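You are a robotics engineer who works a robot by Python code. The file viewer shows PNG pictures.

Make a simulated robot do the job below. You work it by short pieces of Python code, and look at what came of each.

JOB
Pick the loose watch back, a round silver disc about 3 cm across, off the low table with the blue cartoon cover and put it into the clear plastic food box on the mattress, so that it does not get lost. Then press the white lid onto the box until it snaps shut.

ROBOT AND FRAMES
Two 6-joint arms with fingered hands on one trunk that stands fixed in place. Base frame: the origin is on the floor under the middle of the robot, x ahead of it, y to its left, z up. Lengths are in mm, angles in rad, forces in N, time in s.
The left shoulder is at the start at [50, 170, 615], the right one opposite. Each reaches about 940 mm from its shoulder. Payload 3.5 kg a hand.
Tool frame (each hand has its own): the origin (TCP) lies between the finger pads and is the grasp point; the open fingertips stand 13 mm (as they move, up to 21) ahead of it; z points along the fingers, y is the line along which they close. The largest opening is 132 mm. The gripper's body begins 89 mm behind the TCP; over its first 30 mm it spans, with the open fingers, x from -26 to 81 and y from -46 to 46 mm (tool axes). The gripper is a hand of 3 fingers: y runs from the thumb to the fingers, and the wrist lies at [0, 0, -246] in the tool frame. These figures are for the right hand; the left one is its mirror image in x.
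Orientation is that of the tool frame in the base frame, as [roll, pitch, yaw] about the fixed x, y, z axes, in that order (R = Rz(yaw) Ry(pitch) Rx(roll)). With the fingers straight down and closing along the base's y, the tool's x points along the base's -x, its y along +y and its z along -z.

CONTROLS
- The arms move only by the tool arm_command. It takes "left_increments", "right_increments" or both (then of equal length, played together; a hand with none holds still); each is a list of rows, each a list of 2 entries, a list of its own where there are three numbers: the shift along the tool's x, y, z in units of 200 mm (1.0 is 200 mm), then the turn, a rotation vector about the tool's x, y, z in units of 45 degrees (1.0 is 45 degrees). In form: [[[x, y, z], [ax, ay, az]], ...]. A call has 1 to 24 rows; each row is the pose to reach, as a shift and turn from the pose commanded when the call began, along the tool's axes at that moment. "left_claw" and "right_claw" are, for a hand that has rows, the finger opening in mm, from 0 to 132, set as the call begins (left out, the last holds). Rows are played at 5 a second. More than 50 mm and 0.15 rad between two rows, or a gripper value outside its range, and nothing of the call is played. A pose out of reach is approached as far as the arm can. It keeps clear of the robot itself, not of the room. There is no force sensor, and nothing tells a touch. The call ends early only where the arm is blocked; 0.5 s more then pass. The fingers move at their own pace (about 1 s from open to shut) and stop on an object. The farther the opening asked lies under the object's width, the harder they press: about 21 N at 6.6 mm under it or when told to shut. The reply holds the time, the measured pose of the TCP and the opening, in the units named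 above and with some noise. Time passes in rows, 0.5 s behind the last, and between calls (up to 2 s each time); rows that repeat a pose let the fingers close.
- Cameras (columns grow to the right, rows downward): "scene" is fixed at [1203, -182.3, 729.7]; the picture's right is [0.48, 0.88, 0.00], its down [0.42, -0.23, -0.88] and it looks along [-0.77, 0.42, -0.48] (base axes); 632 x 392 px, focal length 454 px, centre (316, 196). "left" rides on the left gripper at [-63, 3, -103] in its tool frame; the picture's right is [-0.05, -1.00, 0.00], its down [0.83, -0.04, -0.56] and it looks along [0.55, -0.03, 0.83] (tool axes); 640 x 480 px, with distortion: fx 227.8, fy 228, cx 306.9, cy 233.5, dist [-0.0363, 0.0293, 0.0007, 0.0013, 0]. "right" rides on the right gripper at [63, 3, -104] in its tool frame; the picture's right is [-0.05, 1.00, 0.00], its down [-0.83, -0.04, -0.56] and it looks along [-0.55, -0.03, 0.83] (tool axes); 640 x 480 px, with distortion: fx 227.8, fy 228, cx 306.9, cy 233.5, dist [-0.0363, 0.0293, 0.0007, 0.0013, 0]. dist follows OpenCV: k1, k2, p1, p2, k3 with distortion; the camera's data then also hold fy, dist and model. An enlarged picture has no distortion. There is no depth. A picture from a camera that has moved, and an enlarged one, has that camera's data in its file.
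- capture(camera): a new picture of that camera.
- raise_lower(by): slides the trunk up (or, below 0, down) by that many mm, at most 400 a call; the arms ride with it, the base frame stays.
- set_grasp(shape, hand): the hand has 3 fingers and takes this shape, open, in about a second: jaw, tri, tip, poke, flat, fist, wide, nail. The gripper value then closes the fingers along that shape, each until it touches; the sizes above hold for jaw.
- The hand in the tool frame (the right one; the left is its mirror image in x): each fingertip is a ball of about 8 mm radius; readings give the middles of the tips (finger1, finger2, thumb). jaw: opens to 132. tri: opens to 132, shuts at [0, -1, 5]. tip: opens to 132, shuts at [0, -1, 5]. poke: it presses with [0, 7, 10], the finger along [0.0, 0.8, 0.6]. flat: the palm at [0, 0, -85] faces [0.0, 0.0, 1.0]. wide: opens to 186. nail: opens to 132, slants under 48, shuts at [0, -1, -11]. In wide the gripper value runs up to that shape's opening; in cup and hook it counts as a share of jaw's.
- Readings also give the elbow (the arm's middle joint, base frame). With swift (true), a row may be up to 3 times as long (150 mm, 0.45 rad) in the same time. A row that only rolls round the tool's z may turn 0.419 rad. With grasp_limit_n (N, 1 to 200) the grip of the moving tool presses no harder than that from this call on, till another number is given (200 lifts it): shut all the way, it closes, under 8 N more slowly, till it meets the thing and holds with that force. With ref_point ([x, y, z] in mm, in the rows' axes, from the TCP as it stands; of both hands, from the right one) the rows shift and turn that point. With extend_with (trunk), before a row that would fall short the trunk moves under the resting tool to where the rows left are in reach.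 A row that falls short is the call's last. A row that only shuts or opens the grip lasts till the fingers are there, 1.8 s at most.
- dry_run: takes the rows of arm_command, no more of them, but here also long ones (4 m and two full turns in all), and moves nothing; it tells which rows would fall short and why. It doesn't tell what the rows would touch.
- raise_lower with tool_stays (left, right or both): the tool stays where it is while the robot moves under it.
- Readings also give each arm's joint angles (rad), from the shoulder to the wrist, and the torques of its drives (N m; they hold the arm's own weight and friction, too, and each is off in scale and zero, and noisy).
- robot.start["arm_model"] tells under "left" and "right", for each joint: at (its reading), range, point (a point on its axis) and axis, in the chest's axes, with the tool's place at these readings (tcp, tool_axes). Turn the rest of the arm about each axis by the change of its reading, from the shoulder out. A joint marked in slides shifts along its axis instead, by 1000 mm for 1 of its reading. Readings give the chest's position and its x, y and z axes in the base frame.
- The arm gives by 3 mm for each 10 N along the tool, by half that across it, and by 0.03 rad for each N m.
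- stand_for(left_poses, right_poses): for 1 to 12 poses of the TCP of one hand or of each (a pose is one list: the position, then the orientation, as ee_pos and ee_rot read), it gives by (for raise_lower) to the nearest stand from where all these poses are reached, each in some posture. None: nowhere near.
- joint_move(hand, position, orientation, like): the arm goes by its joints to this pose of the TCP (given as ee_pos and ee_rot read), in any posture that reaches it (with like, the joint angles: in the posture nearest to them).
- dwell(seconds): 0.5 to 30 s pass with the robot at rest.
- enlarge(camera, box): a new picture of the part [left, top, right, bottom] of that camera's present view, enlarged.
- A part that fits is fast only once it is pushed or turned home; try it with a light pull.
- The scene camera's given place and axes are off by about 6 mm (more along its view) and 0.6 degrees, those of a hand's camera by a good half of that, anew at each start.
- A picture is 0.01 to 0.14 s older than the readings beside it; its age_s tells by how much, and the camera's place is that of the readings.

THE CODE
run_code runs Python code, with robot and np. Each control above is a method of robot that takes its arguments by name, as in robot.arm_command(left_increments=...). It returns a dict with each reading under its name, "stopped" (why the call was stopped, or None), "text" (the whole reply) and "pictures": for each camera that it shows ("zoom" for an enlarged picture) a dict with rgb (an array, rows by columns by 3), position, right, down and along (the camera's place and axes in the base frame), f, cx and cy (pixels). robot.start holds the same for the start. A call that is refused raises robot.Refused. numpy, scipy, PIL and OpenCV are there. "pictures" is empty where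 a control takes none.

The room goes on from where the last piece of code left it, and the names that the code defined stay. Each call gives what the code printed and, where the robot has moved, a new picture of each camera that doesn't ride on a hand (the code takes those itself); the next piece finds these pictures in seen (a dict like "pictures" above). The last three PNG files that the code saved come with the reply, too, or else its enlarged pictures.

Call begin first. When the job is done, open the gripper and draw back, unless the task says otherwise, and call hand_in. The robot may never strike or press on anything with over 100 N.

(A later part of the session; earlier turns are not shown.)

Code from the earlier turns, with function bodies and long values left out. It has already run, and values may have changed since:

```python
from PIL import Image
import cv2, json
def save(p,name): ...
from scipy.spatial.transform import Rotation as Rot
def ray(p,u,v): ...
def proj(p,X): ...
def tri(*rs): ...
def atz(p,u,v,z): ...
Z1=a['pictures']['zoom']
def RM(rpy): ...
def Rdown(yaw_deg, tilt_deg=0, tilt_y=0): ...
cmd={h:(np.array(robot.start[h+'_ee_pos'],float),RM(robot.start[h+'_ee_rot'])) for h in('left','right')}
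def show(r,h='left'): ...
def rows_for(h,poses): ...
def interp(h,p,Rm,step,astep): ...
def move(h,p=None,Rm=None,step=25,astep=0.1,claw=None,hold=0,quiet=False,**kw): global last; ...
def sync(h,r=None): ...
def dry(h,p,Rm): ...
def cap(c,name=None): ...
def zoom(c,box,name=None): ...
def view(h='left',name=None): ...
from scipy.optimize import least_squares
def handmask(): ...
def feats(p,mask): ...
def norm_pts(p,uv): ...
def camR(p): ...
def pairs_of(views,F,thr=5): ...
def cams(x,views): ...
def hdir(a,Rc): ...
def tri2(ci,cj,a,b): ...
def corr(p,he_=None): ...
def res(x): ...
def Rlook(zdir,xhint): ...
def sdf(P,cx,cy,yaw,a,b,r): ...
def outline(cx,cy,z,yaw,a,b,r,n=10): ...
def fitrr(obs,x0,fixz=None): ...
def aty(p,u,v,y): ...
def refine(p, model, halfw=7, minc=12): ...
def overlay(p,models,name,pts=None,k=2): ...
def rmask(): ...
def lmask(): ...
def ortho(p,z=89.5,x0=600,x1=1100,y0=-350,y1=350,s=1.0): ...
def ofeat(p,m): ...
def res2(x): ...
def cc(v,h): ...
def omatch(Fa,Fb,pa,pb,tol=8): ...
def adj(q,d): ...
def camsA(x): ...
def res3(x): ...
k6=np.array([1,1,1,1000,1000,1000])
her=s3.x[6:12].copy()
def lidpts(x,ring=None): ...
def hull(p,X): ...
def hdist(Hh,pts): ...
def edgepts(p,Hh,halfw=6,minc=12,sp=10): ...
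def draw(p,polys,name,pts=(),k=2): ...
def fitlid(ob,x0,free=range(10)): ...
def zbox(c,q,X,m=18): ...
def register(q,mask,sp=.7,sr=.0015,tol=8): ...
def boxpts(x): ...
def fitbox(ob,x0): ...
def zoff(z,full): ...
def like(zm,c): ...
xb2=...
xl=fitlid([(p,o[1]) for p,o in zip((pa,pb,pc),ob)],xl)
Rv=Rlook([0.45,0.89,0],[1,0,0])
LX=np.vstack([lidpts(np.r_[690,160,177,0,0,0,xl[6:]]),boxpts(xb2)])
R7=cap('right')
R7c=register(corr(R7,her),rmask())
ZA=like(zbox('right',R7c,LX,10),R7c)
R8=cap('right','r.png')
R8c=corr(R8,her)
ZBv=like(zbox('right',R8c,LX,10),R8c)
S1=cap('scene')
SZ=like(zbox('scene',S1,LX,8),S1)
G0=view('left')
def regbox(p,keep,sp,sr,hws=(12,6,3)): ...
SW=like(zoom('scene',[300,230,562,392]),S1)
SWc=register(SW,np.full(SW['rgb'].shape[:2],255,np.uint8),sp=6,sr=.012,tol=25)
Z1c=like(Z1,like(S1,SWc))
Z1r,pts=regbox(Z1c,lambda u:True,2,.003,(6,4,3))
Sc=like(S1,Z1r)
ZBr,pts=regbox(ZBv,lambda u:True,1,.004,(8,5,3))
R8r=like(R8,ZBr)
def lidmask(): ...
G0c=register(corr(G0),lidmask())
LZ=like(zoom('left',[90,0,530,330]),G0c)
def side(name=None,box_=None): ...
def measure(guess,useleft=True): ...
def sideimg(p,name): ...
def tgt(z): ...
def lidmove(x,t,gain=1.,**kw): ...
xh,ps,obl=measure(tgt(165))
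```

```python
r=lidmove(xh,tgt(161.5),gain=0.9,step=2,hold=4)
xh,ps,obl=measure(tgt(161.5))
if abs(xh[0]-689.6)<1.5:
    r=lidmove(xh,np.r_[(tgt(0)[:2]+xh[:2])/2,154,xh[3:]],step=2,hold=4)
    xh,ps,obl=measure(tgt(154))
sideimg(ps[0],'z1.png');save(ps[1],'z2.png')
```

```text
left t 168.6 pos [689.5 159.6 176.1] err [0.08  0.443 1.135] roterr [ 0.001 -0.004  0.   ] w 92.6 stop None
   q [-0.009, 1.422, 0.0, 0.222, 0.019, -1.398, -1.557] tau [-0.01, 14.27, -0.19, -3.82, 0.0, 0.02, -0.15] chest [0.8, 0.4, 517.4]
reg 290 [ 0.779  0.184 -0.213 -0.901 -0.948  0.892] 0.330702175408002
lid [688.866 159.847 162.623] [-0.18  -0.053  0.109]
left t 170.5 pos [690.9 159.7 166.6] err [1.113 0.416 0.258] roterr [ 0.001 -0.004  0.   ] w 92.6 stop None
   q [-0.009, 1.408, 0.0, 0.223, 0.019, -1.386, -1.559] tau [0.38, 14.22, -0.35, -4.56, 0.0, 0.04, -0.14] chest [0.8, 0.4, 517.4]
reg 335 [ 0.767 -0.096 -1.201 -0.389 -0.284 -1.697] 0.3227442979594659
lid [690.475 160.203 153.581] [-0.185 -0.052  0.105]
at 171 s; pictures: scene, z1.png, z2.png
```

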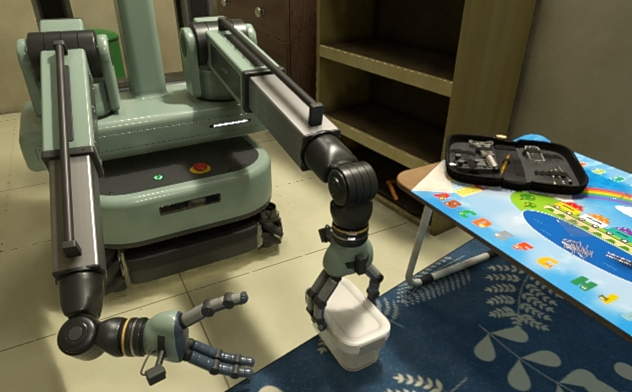

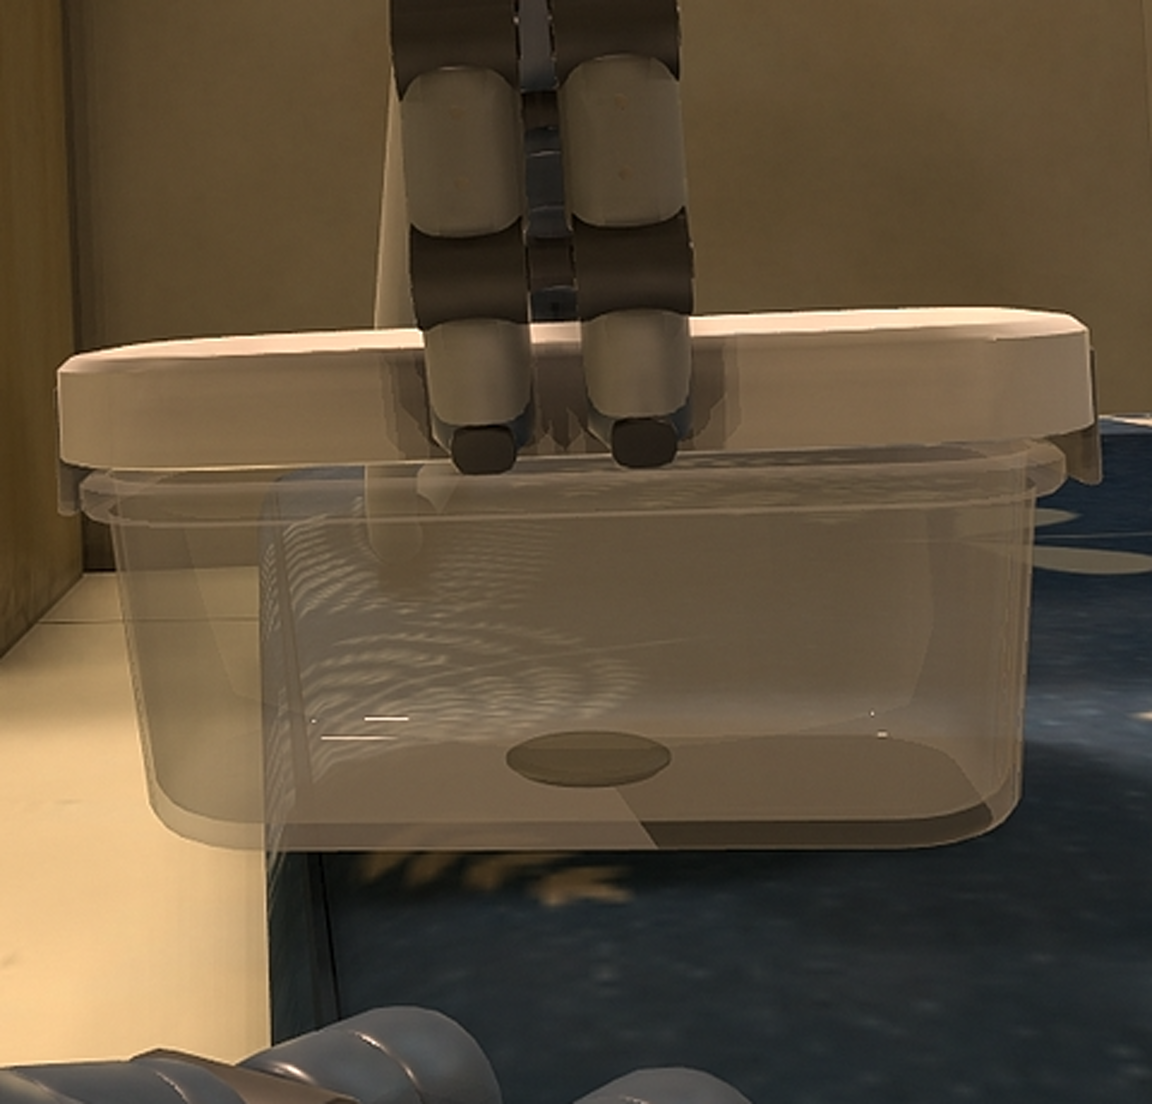

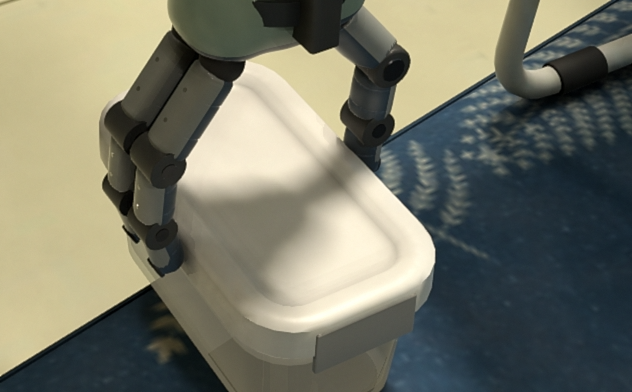

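```python
p=cmd['left'][0].copy();p[0]-=0.7
for k in range(5):
    p[2]-=3
    r=move('left',p,step=1.5,hold=3)
    xh,ps,obl=measure(np.r_[xh[:2],xh[2]-2.5,xh[3:]],useleft=False)
    if r['left_joint torques'][1]<12.5: break
sideimg(ps[0],'z1.png');save(ps[1],'z2.png')
```

```text
left t 171.8 pos [690.  159.6 162.3] err [ 0.913  0.316 -1.042] roterr [ 0.001 -0.004  0.   ] w 92.6 stop None
   q [-0.009, 1.403, 0.0, 0.223, 0.019, -1.379, -1.557] tau [0.04, 14.02, -0.3, -4.79, 0.07, 0.01, -0.13] chest [0.8, 0.4, 517.4]
lid [689.287 159.325 150.44 ] [-0.204 -0.082  0.378]
left t 172.9 pos [690.2 159.8 160.2] err [ 1.113  0.516 -0.142] roterr [ 0.001 -0.006  0.   ] w 92.6 stop None
   q [-0.009, 1.398, 0.0, 0.223, 0.019, -1.374, -1.559] tau [0.57, 13.56, -0.41, -4.89, -0.02, -0.04, -0.14] chest [0.8, 0.4, 517.4]
lid [689.012 159.74  147.855] [ 0.023 -2.475  0.425]
left t 174.0 pos [690.2 159.7 157.8] err [1.113 0.416 0.458] roterr [ 0.001 -0.004  0.   ] w 92.6 stop None
   q [-0.009, 1.395, 0.0, 0.225, 0.019, -1.372, -1.557] tau [-0.16, 14.31, -0.34, -4.38, 0.08, -0.05, -0.17] chest [0.8, 0.4, 517.4]
lid [689.581 159.274 145.32 ] [-0.136 -0.534  0.462]
left t 175.1 pos [690.3 158.1 153.6] err [ 1.213 -1.184 -0.742] roterr [ 0.001 -0.004  0.   ] w 92.6 stop None
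   q [-0.01, 1.389, 0.0, 0.225, 0.019, -1.365, -1.555] tau [-0.12, 13.74, -0.48, -5.01, 0.11, -0.03, -0.12] chest [0.8, 0.4, 517.4]
lid [689.392 158.466 141.498] [-0.094 -0.612  0.443]
left t 176.2 pos [690.7 158.7 152.1] err [ 1.613 -0.584  0.758] roterr [ 0.002 -0.005 -0.002] w 92.7 stop None
   q [-0.01, 1.388, 0.0, 0.225, 0.017, -1.363, -1.555] tau [0.21, 12.76, -0.37, -3.88, -0.08, 0.13, -0.1] chest [0.7, 0.3, 517.5]
lid [689.698 159.097 140.085] [0.161 0.13  0.47 ]
at 176 s; pictures: scene, z1.png, z2.png
```

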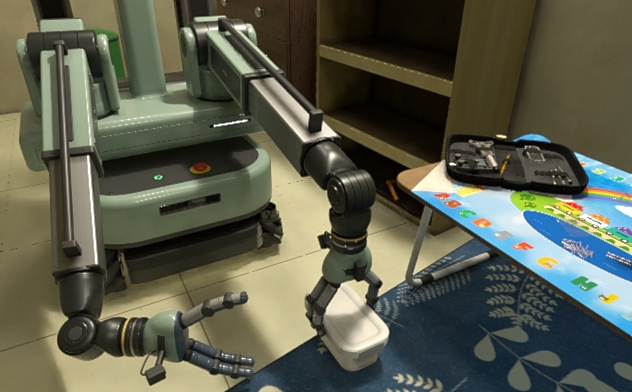

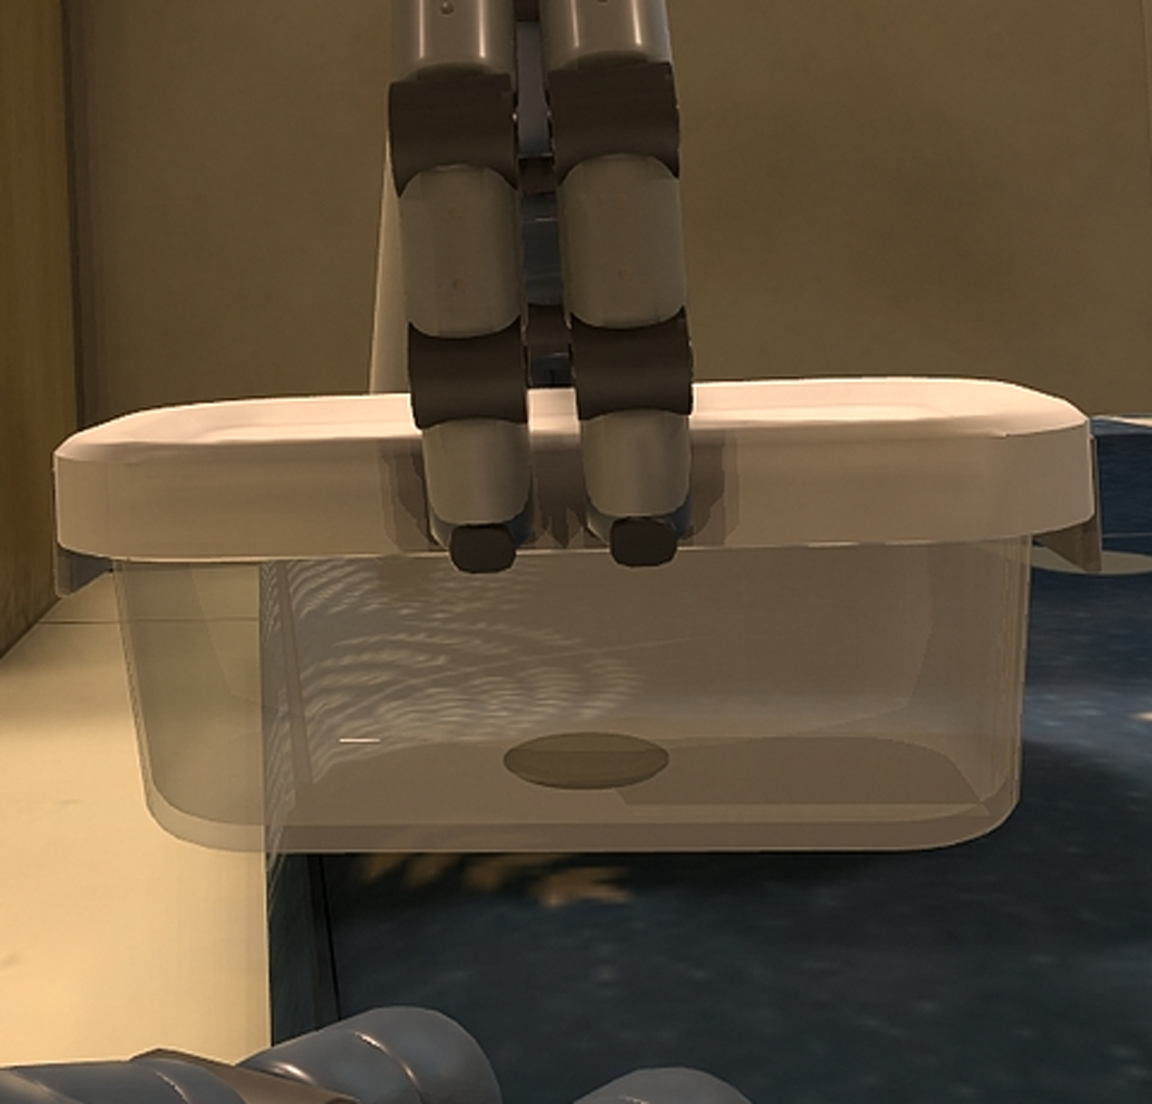

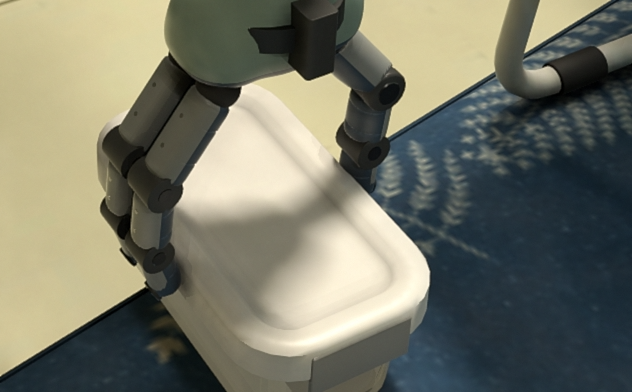

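```python
p[2]-=2;p[1]+=0.5
r=move('left',p,step=1,hold=3)
xh,ps,obl=measure(xh,useleft=False)
r=move('left',claw=116,hold=5)
r=move('left',p+[0,0,70],step=10,hold=1)
xh,ps,obl=measure(xh,useleft=False)
xrest=xh.copy();Srest=ps[0]
sideimg(ps[0],'z1.png');save(ps[1],'z2.png')
r=robot.set_grasp(shape='fist',hand='left');last=r;print(r['left_fingertips'],r['left_grip_width'])
sideimg(zoom('right',[190,135,386,282]),'z3.png')
```

```text
left t 177.5 pos [690.8 159.2 151.7] err [ 1.713 -0.584  2.358] roterr [-0.001 -0.002 -0.002] w 92.6 stop None
   q [-0.009, 1.386, 0.0, 0.225, 0.019, -1.363, -1.557] tau [1.03, 11.6, -0.21, -3.33, -0.26, 0.19, -0.15] chest [0.6, 0.3, 517.5]
lid [689.867 159.535 139.929] [0.163 0.122 0.472]
left t 179.7 pos [690.8 160.2 151.2] err [1.713 0.416 1.858] roterr [-0.001 -0.002 -0.002] w 116.1 stop None
   q [-0.009, 1.384, 0.0, 0.227, 0.019, -1.36, -1.559] tau [0.25, 14.06, -0.36, -4.83, 0.01, 0.05, -0.1] chest [0.8, 0.4, 517.4]
left t 181.6 pos [690.4 159.5 219.1] err [ 1.313 -0.284 -0.242] roterr [-0.001 -0.002 -0.002] w 116.1 stop None
   q [-0.009, 1.491, 0.0, 0.216, 0.019, -1.468, -1.557] tau [0.41, 14.23, -0.14, -2.15, 0.01, -0.03, -0.15] chest [0.8, 0.4, 517.4]
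lid [689.855 159.423 140.068] [0.286 0.097 0.434]
[[-12.5, -35.7, -75.1], [12.0, -34.9, -74.5], [-0.1, 5.9, -3.4]] 0.0
at 183 s; pictures: scene, z1.png, z2.png, z3.png
```

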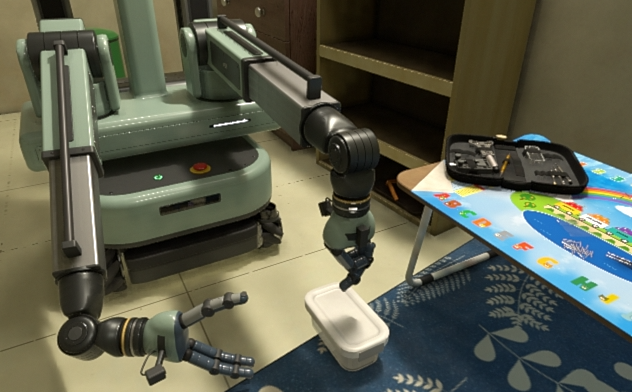

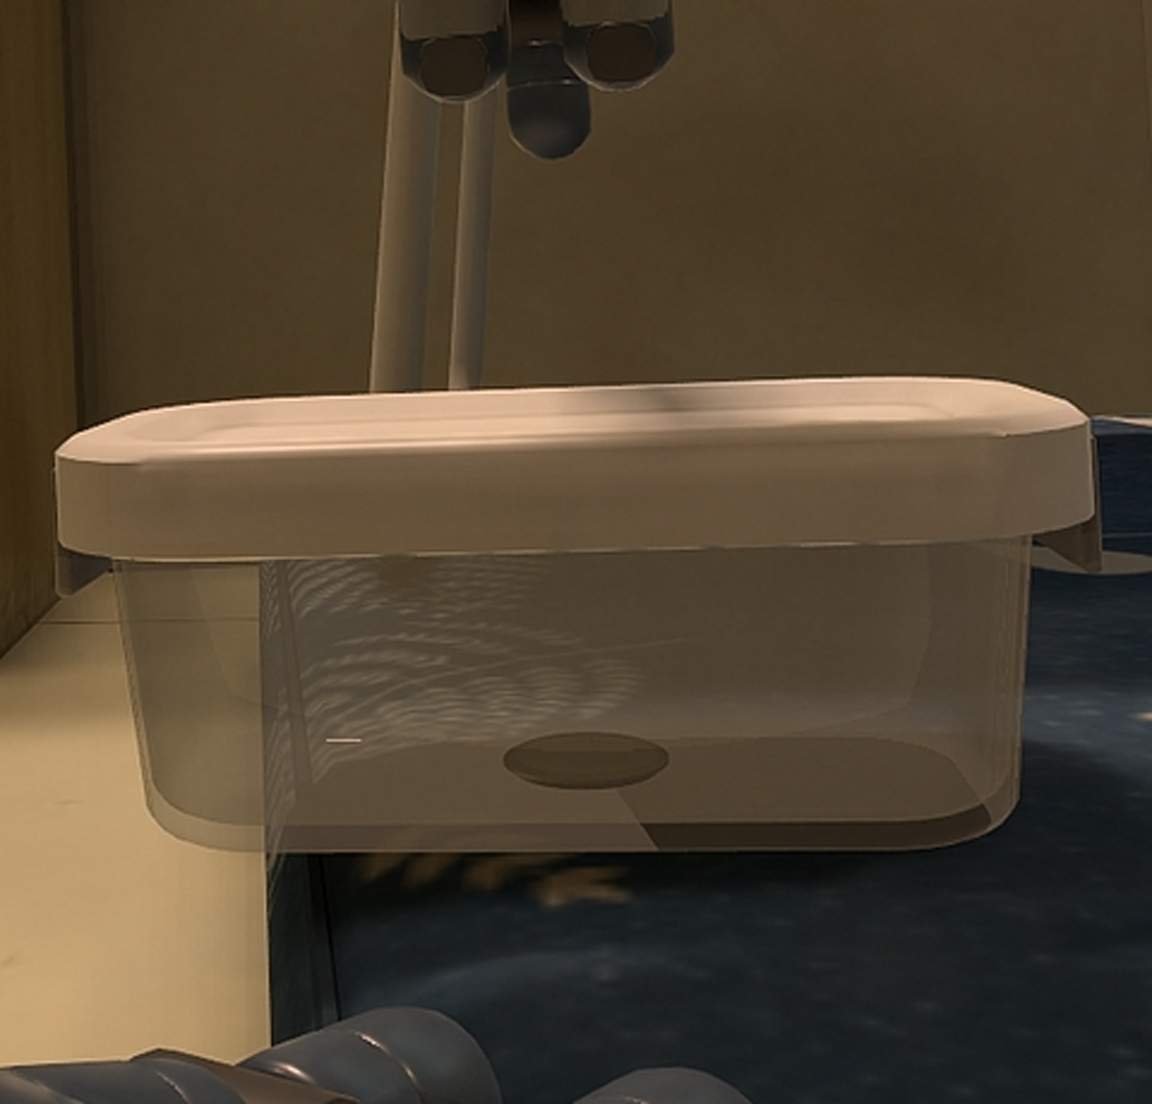

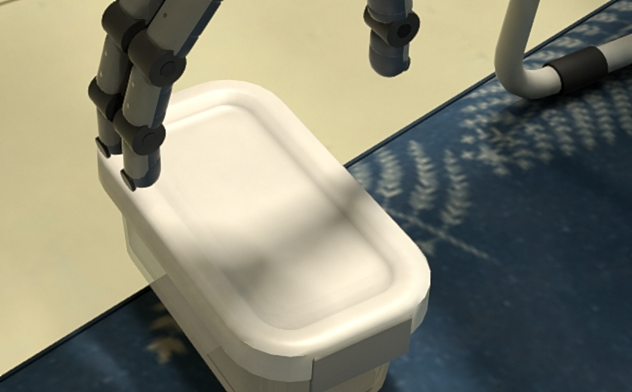

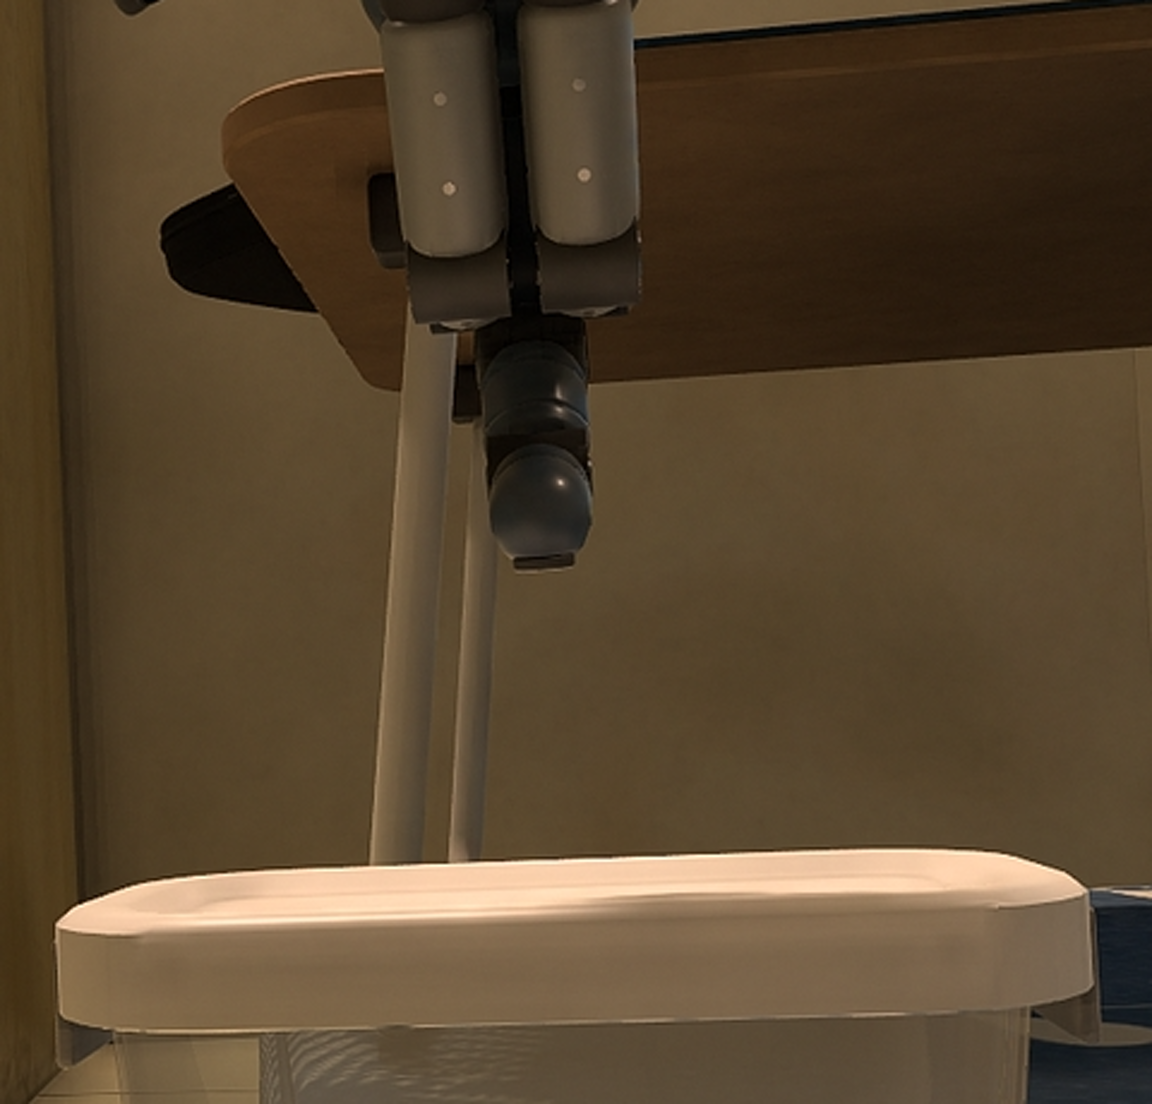

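```python
r=robot.set_grasp(shape='jaw',hand='left');last=r
r=move('left',[690,160,200],Rdown(0,0),claw=4,step=10,hold=5,grasp_limit_n=200)
print(r['left_fingertips'])
r=move('left',[689.5,160,174],step=6,hold=2)
tau0=r['left_joint torques'][1]
def press(z,x=689.5,y=160):
    global xh,ps
    r=move('left',[x,y,z],step=1.5,hold=2,quiet=True)
    F=(tau0-r['left_joint torques'][1])/((r['left_ee_pos'][0]-50)/1000)
    print('cmd',z,'pos',r['left_ee_pos'],'give',round(r['left_ee_pos'][2]-z,1),'F~',round(F,1),'w',r['left_grip_width'],r['left_fingertips'],r['stopped'])
    xh,ps,obl=measure(xh,useleft=False)
    return F,r
for z in (171,168,165,162,159,156):
    F,r=press(z)
    if F>30 or r['stopped']: break
sideimg(ps[0],'z1.png');save(ps[1],'z2.png')
```

```text
left t 185.9 pos [691.6 160.1 199.4] err [ 1.6  0.1 -0.6] roterr [ 0.001 -0.004  0.001] w 57.0 stop None
   q [-0.016, 1.461, 0.0, 0.223, 0.0, -1.457, -1.555] tau [0.06, 13.82, -0.36, -2.96, -0.08, 0.02, -0.12] chest [0.8, 0.4, 517.4]
[[-11.5, -48.9, -51.9], [11.4, -49.7, -51.3], [0.3, -36.0, 12.9]]
left t 187.6 pos [689.5 160.1 175.8] err [0.  0.1 1.8] roterr [ 0.002 -0.004  0.001] w 53.4 stop None
   q [-0.016, 1.422, 0.0, 0.225, -0.002, -1.419, -1.557] tau [-0.27, 13.3, -0.42, -3.52, -0.01, 0.09, -0.1] chest [0.7, 0.4, 517.5]
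cmd 171 pos [689.0, 161.9, 172.4] give 1.4 F~ 4.0 w 50.5 [[-12.5, -48.2, -51.6], [11.6, -48.1, -51.0], [-0.2, -21.5, 8.6]] None
lid [689.784 159.322 140.028] [0.322 0.134 0.255]
cmd 168 pos [690.1, 161.8, 173.4] give 5.4 F~ 5.6 w 49.1 [[-12.5, -48.2, -51.6], [11.6, -48.1, -51.0], [0.2, -20.3, 9.1]] None
lid [689.94  159.114 139.725] [0.299 0.174 0.309]
cmd 165 pos [691.0, 159.9, 165.8] give 0.8 F~ -0.5 w 0.0 [[-11.5, -29.3, -22.6], [12.0, -28.8, -20.9], [-0.6, 3.7, -0.9]] None
lid [690.033 158.547 140.034] [0.316 0.096 0.299]
cmd 162 pos [689.7, 159.5, 164.7] give 2.7 F~ -1.0 w 0.0 [[-11.5, -29.3, -22.6], [12.0, -28.8, -20.9], [-0.6, 3.7, -0.9]] None
lid [690.04  158.516 140.085] [0.297 0.088 0.283]
cmd 159 pos [690.6, 159.7, 161.2] give 2.2 F~ 2.4 w 0.0 [[-12.6, -28.8, -21.7], [12.1, -29.1, -19.8], [-0.3, 4.2, -2.3]] None
lid [690.087 158.519 139.868] [0.278 0.127 0.367]
cmd 156 pos [691.4, 160.1, 159.4] give 3.4 F~ 6.0 w 0.0 [[-12.6, -28.8, -21.7], [11.9, -28.5, -22.0], [-0.6, 3.5, -2.6]] None
lid [690.051 158.457 139.791] [0.308 0.135 0.421]
at 198 s; pictures: scene, z1.png, z2.png
```

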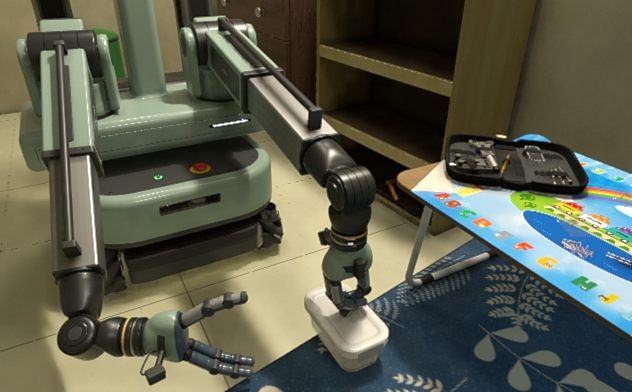

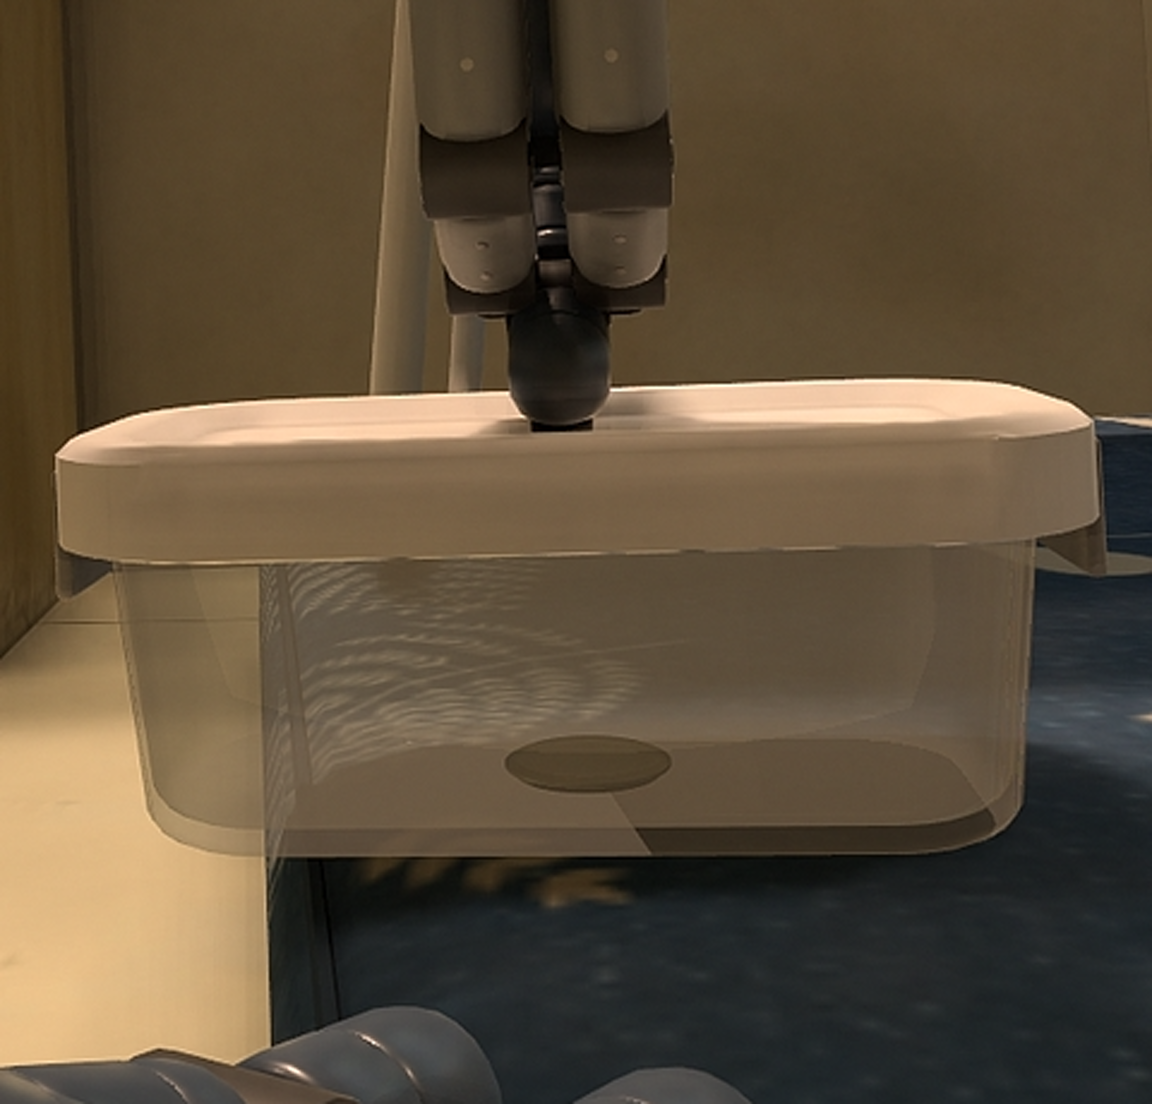

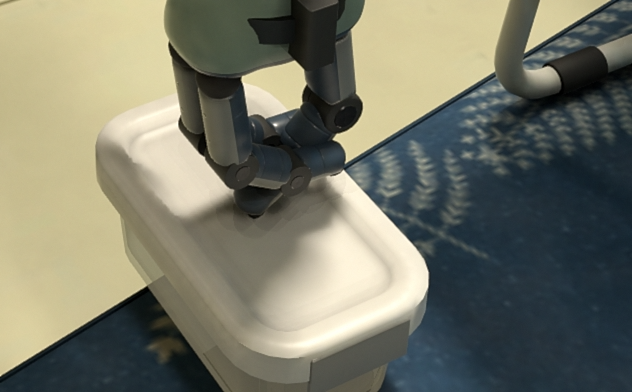

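```python
r=move('left',[689.5,160,230],step=10,hold=1)
r=move('left',claw=132,hold=10)
print(r['left_shape'],r['left_fingertips'])
if r['left_fingertips'][0][1]<60:
    r=robot.set_grasp(shape='wide',hand='left');last=r;print(r['left_fingertips'])
    r=robot.dwell(seconds=2);last=r;print(r['left_fingertips'])
save(zoom('scene',[270,200,450,312]),'z1.png')
```

```text
left t 202.1 pos [691.2 160.7 230. ] err [1.7 0.7 0. ] roterr [ 0.001 -0.002 -0.001] w 0.0 stop None
   q [-0.014, 1.508, 0.0, 0.222, 0.0, -1.503, -1.559] tau [0.02, 14.59, -0.15, -1.24, 0.02, -0.1, -0.16] chest [0.8, 0.4, 517.4]
left t 205.5 pos [691.3 160.7 229.8] err [ 1.8  0.7 -0.2] roterr [ 0.001 -0.002 -0.001] w 131.9 stop None
   q [-0.014, 1.508, 0.0, 0.222, 0.0, -1.503, -1.559] tau [0.23, 13.95, -0.27, -2.03, 0.0, 0.01, -0.12] chest [0.8, 0.4, 517.4]
jaw [[-12.0, 73.7, 5.0], [11.6, 73.8, 5.2], [0.3, -75.3, 4.5]]
at 206 s; pictures: scene, z1.png
```

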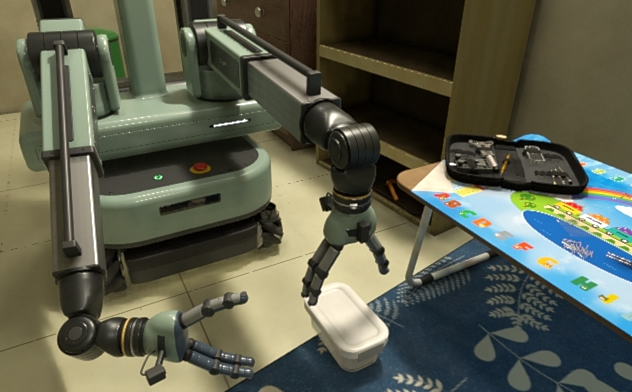

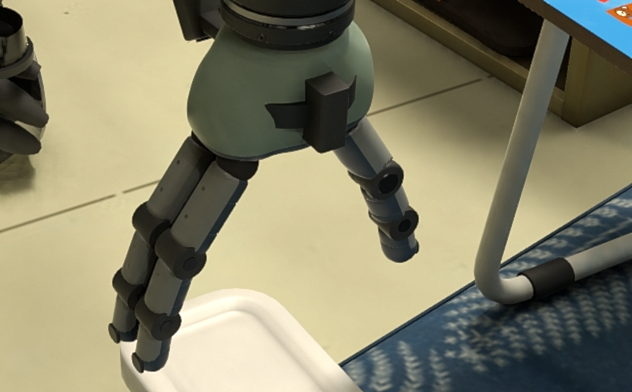

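```python
r=move('left',claw=2,hold=8)
print(r['left_fingertips'])
assert all(abs(t[2]-5)<3 for t in r['left_fingertips'])
r=move('left',[689.5,159,176],step=8,hold=2)
tau0=13.9
for z in (170,167,164,161,158,155):
    F,r=press(z,y=159)
    if F>30 or r['stopped']: break
sideimg(ps[0],'z1.png');save(ps[1],'z2.png')
```

```text
left t 212.1 pos [691.3 160.7 229.7] err [ 1.8  0.7 -0.3] roterr [ 0.001 -0.002 -0.001] w 0.0 stop None
   q [-0.014, 1.508, 0.0, 0.222, 0.0, -1.503, -1.559] tau [0.03, 13.98, -0.48, -1.89, -0.09, 0.04, -0.14] chest [0.8, 0.4, 517.4]
[[-12.6, 1.0, 4.8], [11.9, 0.5, 4.0], [0.0, -3.3, 2.8]]
left t 214.0 pos [689.6 158.1 176.9] err [ 0.1 -0.9  0.9] roterr [ 0.001 -0.002 -0.001] w 0.0 stop None
   q [-0.016, 1.424, 0.0, 0.227, 0.0, -1.421, -1.555] tau [0.07, 13.7, -0.23, -3.9, -0.06, 0.13, -0.11] chest [0.8, 0.4, 517.5]
cmd 170 pos [690.8, 159.7, 170.3] give 0.3 F~ 0.3 w 0.0 [[-12.6, 1.0, 4.8], [11.9, 0.5, 4.0], [0.0, -3.3, 2.8]] None
lid [690.103 158.135 140.14 ] [0.29  0.095 0.412]
cmd 167 pos [690.6, 160.1, 168.8] give 1.8 F~ -0.3 w 0.0 [[-12.6, 1.0, 4.8], [11.9, 0.5, 4.0], [0.0, -3.3, 2.8]] None
lid [690.138 158.149 140.112] [0.255 0.065 0.37 ]
cmd 164 pos [690.7, 158.9, 165.9] give 1.9 F~ 3.9 w 0.0 [[-11.4, 1.6, 2.7], [11.9, 0.5, 4.0], [0.0, -3.3, 2.8]] None
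lid [689.969 158.399 139.904] [0.253 0.114 0.406]
cmd 161 pos [690.7, 158.8, 165.7] give 4.7 F~ 9.6 w 0.0 [[-12.3, 0.4, 2.9], [11.9, -0.3, 2.8], [0.0, -3.3, 2.8]] None
lid [689.946 158.529 139.642] [0.286 0.147 0.476]
cmd 158 pos [690.8, 158.8, 165.6] give 7.6 F~ 13.0 w 0.0 [[-12.3, 0.4, 2.9], [11.9, -0.3, 2.8], [0.0, -3.3, 2.8]] None
lid [689.909 158.639 139.472] [0.285 0.184 0.45 ]
cmd 155 pos [690.8, 158.7, 165.4] give 10.4 F~ 18.2 w 0.0 [[-12.3, 0.4, 2.9], [11.9, -0.3, 2.8], [0.0, -3.3, 2.8]] None
lid [689.813 158.786 139.152] [0.297 0.218 0.483]
at 220 s; pictures: scene, z1.png, z2.png
```

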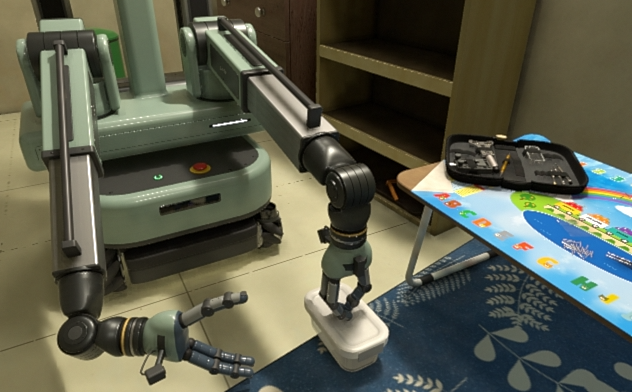

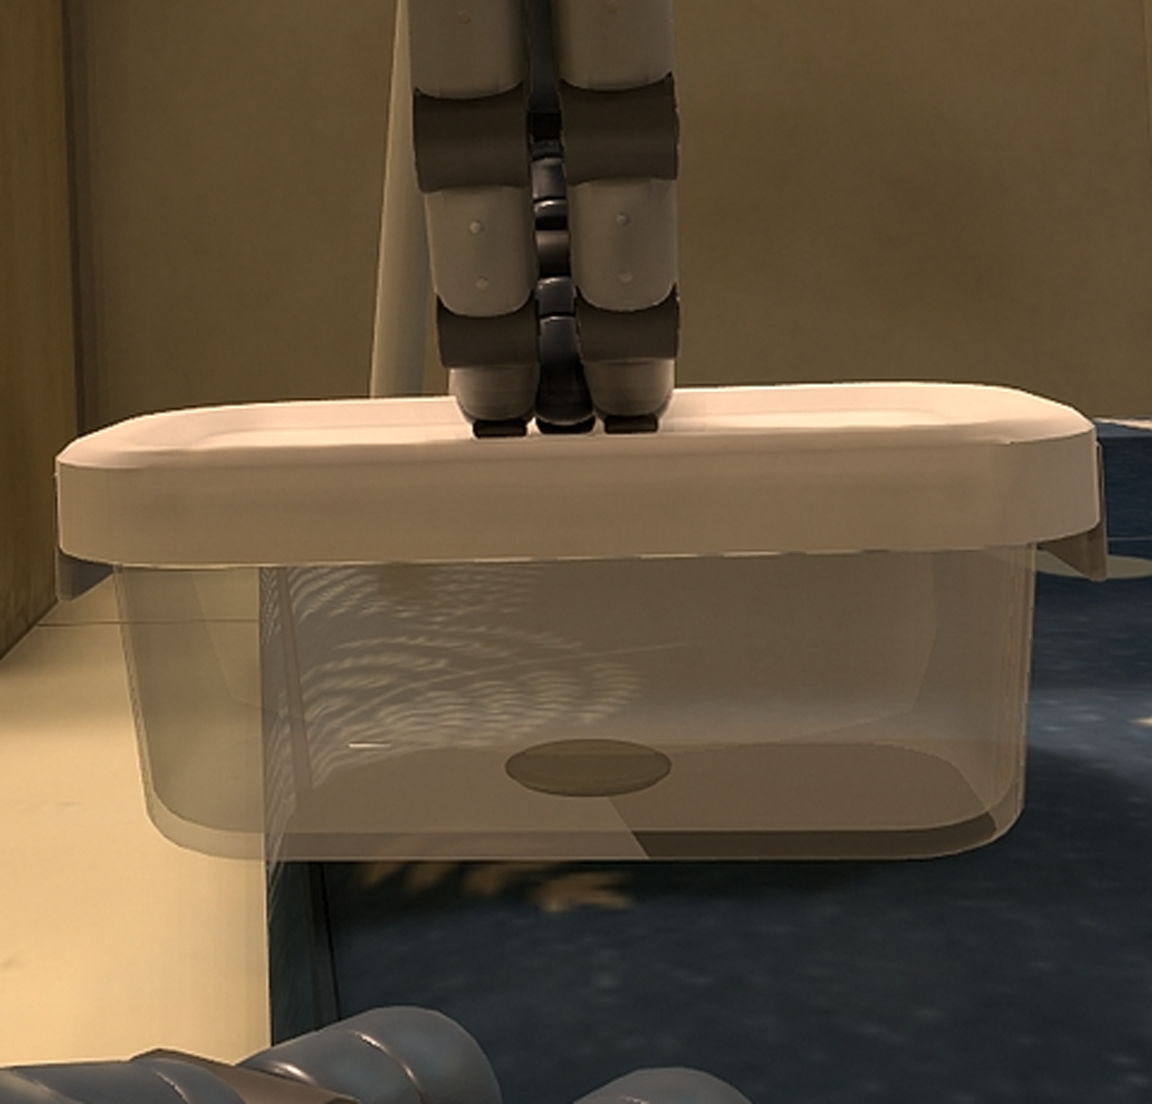

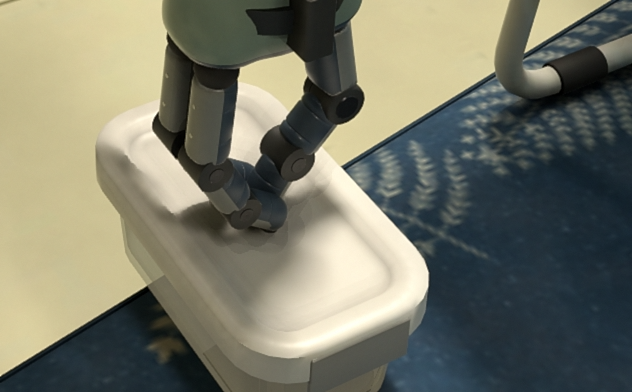

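```python
zprev=last['left_ee_pos'][2]
for z in (153,151,149,147,145):
    F,r=press(z,y=159)
    if F>55 or r['stopped'] or zprev-r['left_ee_pos'][2]>1.5: break
    zprev=r['left_ee_pos'][2]
show(r)
sideimg(ps[0],'z1.png');save(ps[1],'z2.png')
```

```text
cmd 153 pos [691.0, 158.6, 165.4] give 12.4 F~ 19.1 w 0.0 [[-12.3, 0.4, 2.9], [11.9, -0.3, 2.8], [0.0, -3.3, 2.8]] None
lid [689.706 158.898 138.928] [0.334 0.231 0.498]
cmd 151 pos [691.1, 159.6, 165.7] give 14.7 F~ 22.8 w 0.0 [[-12.3, 0.4, 2.9], [11.9, -0.3, 2.8], [0.4, -2.8, 0.8]] None
lid [689.342 159.095 138.71 ] [0.3   0.253 0.488]
cmd 149 pos [691.0, 159.6, 165.6] give 16.6 F~ 26.4 w 0.0 [[-12.3, 0.4, 2.9], [11.9, -0.3, 2.8], [0.4, -2.8, 0.8]] None
lid [689.    159.238 138.426] [0.321 0.263 0.511]
cmd 147 pos [691.0, 159.6, 165.5] give 18.5 F~ 29.7 w 0.0 [[-12.3, 0.4, 2.9], [11.9, -0.3, 2.8], [0.4, -2.8, 0.8]] None
lid [688.78  159.365 138.206] [0.355 0.309 0.559]
cmd 145 pos [691.1, 159.7, 165.4] give 20.4 F~ 32.8 w 0.0 [[-11.5, 1.3, 3.5], [11.7, 1.3, 2.8], [0.4, -2.8, 0.8]] None
lid [688.566 159.552 137.939] [0.342 0.297 0.55 ]
left t 224.3 pos [691.1 159.7 165.4] err [ 1.6  0.7 20.4] roterr [ 0.004 -0.008  0.001] w 0.0 stop None
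   q [-0.017, 1.403, 0.0, 0.229, -0.002, -1.398, -1.553] tau [1.8, -7.13, -0.13, 7.21, -0.49, 1.26, -0.16] chest [-1.4, -0.8, 516.6]
at 224 s; pictures: scene, z1.png, z2.png
```

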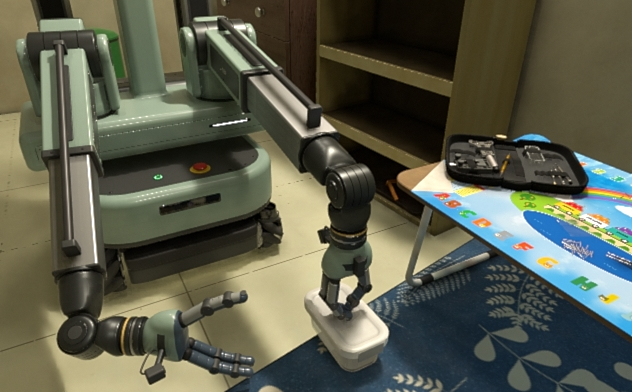

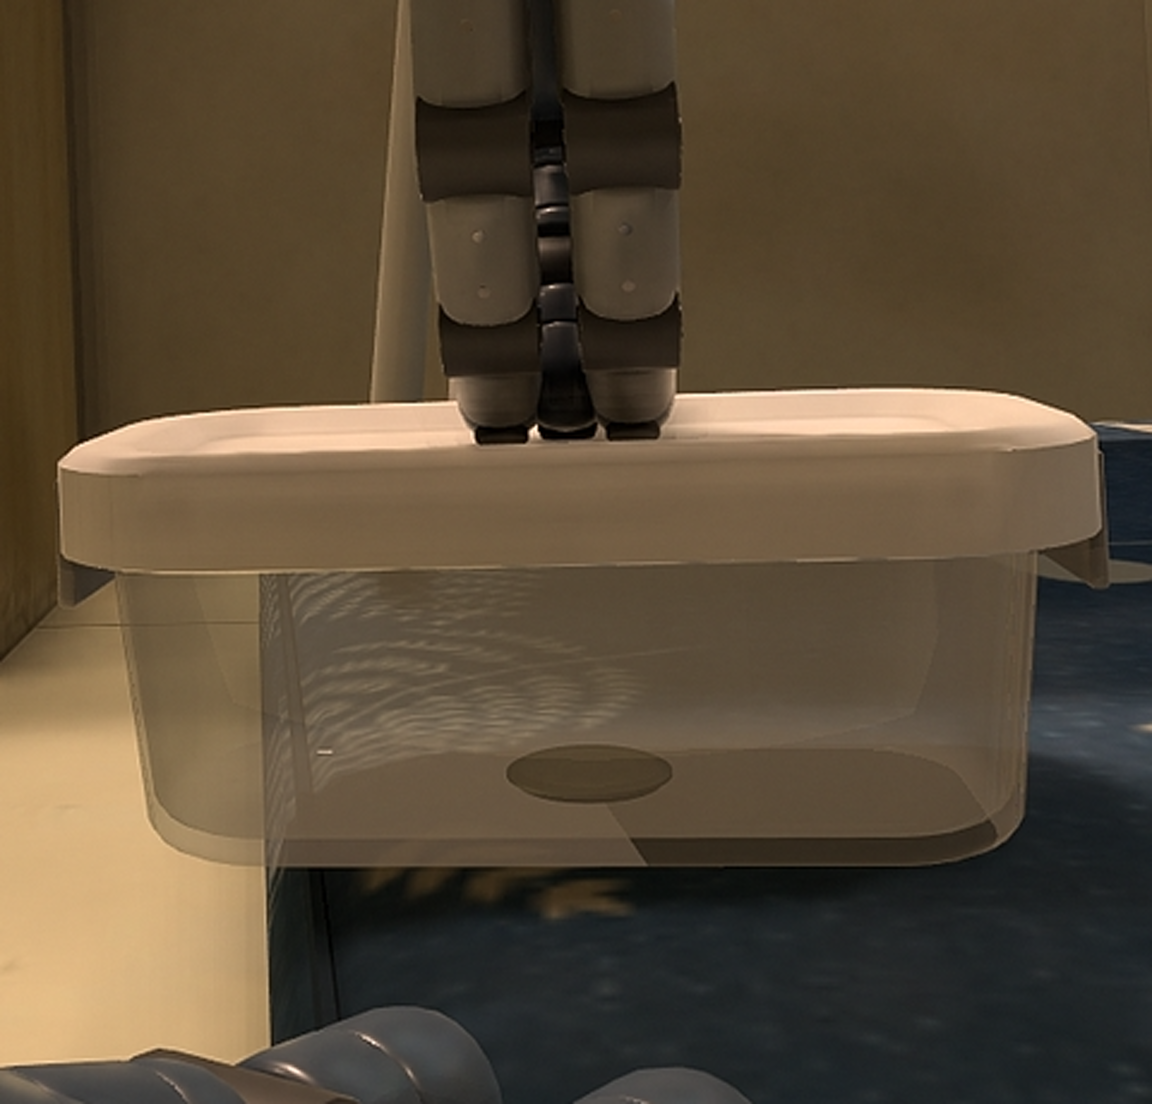

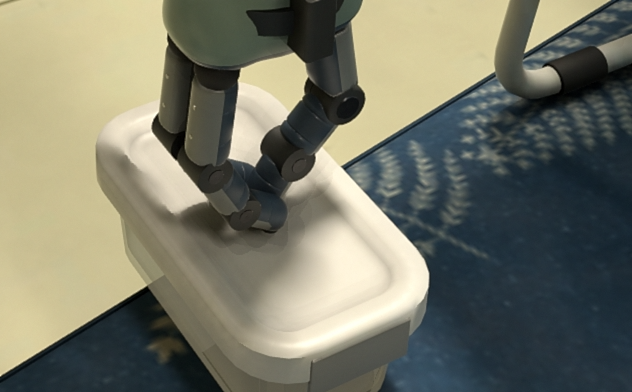

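```python
r=move('left',[689.5,159,170],step=4)
r=move('left',[689.5,159,200],step=10,hold=1)
xh,ps,obl=measure(np.r_[690,158.5,140,xh[3:]],useleft=False)
Sa=ps[0]
r=move('left',claw=118,hold=7,grasp_limit_n=10)
print(r['left_fingertips'])
r=move('left',[689,158.5,153],step=8,hold=2)
r=move('left',claw=101,hold=3)
r=move('left',claw=89,hold=5)
Sb=side()
r=move('left',[689,158.5,159],step=1.5,hold=4)
Sd=side()
def strip(p): return cv2.resize(np.ascontiguousarray(np.rot90(p['rgb'],-1)[230:490]),None,fx=2,fy=2,interpolation=cv2.INTER_CUBIC)
Image.fromarray(np.vstack([strip(Sb),strip(Sd)])).save('z1.png')
```

```text
left t 226.8 pos [691.1 159.8 168.8] err [ 1.6  0.8 -1.2] roterr [-0.001 -0.004 -0.   ] w 0.0 stop None
   q [-0.017, 1.414, 0.0, 0.229, 0.0, -1.41, -1.553] tau [0.04, 13.7, -0.33, -3.86, -0.04, 0.13, -0.11] chest [1.1, -0.8, 518.1]
left t 227.9 pos [689.4 157.5 198.2] err [-0.1 -1.5 -1.8] roterr [-0.001 -0.004 -0.   ] w 0.0 stop None
   q [-0.019, 1.459, 0.0, 0.223, 0.0, -1.456, -1.553] tau [0.27, 14.21, -0.25, -2.66, -0.02, -0.01, -0.17] chest [1.1, -0.8, 518.1]
lid [690.058 158.36  139.936] [0.288 0.115 0.406]
left t 230.7 pos [689.4 157.7 197.9] err [-0.1 -1.3 -2.1] roterr [-0.001 -0.004 -0.   ] w 117.9 stop None
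   q [-0.017, 1.459, 0.0, 0.223, 0.0, -1.456, -1.553] tau [0.46, 14.01, -0.45, -3.29, 0.0, 0.01, -0.11] chest [1.1, -0.8, 518.1]
[[-12.3, 66.3, 4.5], [11.5, 66.3, 6.3], [0.4, -67.6, 3.3]]
left t 232.4 pos [689.8 156.8 152.4] err [ 0.8 -1.7 -0.6] roterr [-0.001 -0.004 -0.   ] w 117.9 stop None
   q [-0.019, 1.388, 0.0, 0.23, 0.0, -1.384, -1.552] tau [-0.05, 13.43, -0.4, -5.25, 0.0, 0.12, -0.15] chest [1.1, -0.8, 518.1]
left t 234.2 pos [689.7 156.8 152.3] err [ 0.7 -1.7 -0.7] roterr [-0.001 -0.004 -0.   ] w 100.5 stop None
   q [-0.019, 1.388, 0.0, 0.23, 0.0, -1.384, -1.552] tau [0.27, 13.97, -0.31, -4.47, -0.03, 0.01, -0.16] chest [1.1, -0.8, 518.1]
left t 236.5 pos [689.7 156.8 152.1] err [ 0.7 -1.7 -0.9] roterr [-0.001 -0.004 -0.   ] w 92.4 stop None
   q [-0.019, 1.388, 0.0, 0.23, -0.002, -1.384, -1.552] tau [0.13, 15.05, -0.09, -5.17, -0.07, -0.05, -0.16] chest [1.1, -0.8, 518.1]
left t 238.2 pos [689.5 157.7 159.3] err [ 0.5 -0.8  0.3] roterr [-0.001 -0.004 -0.   ] w 92.4 stop None
   q [-0.019, 1.398, 0.0, 0.229, 0.0, -1.395, -1.552] tau [0.21, 14.53, -0.18, -4.1, -0.01, 0.06, -0.11] chest [1.1, -0.8, 518.1]
at 238 s; pictures: scene, z1.png
```

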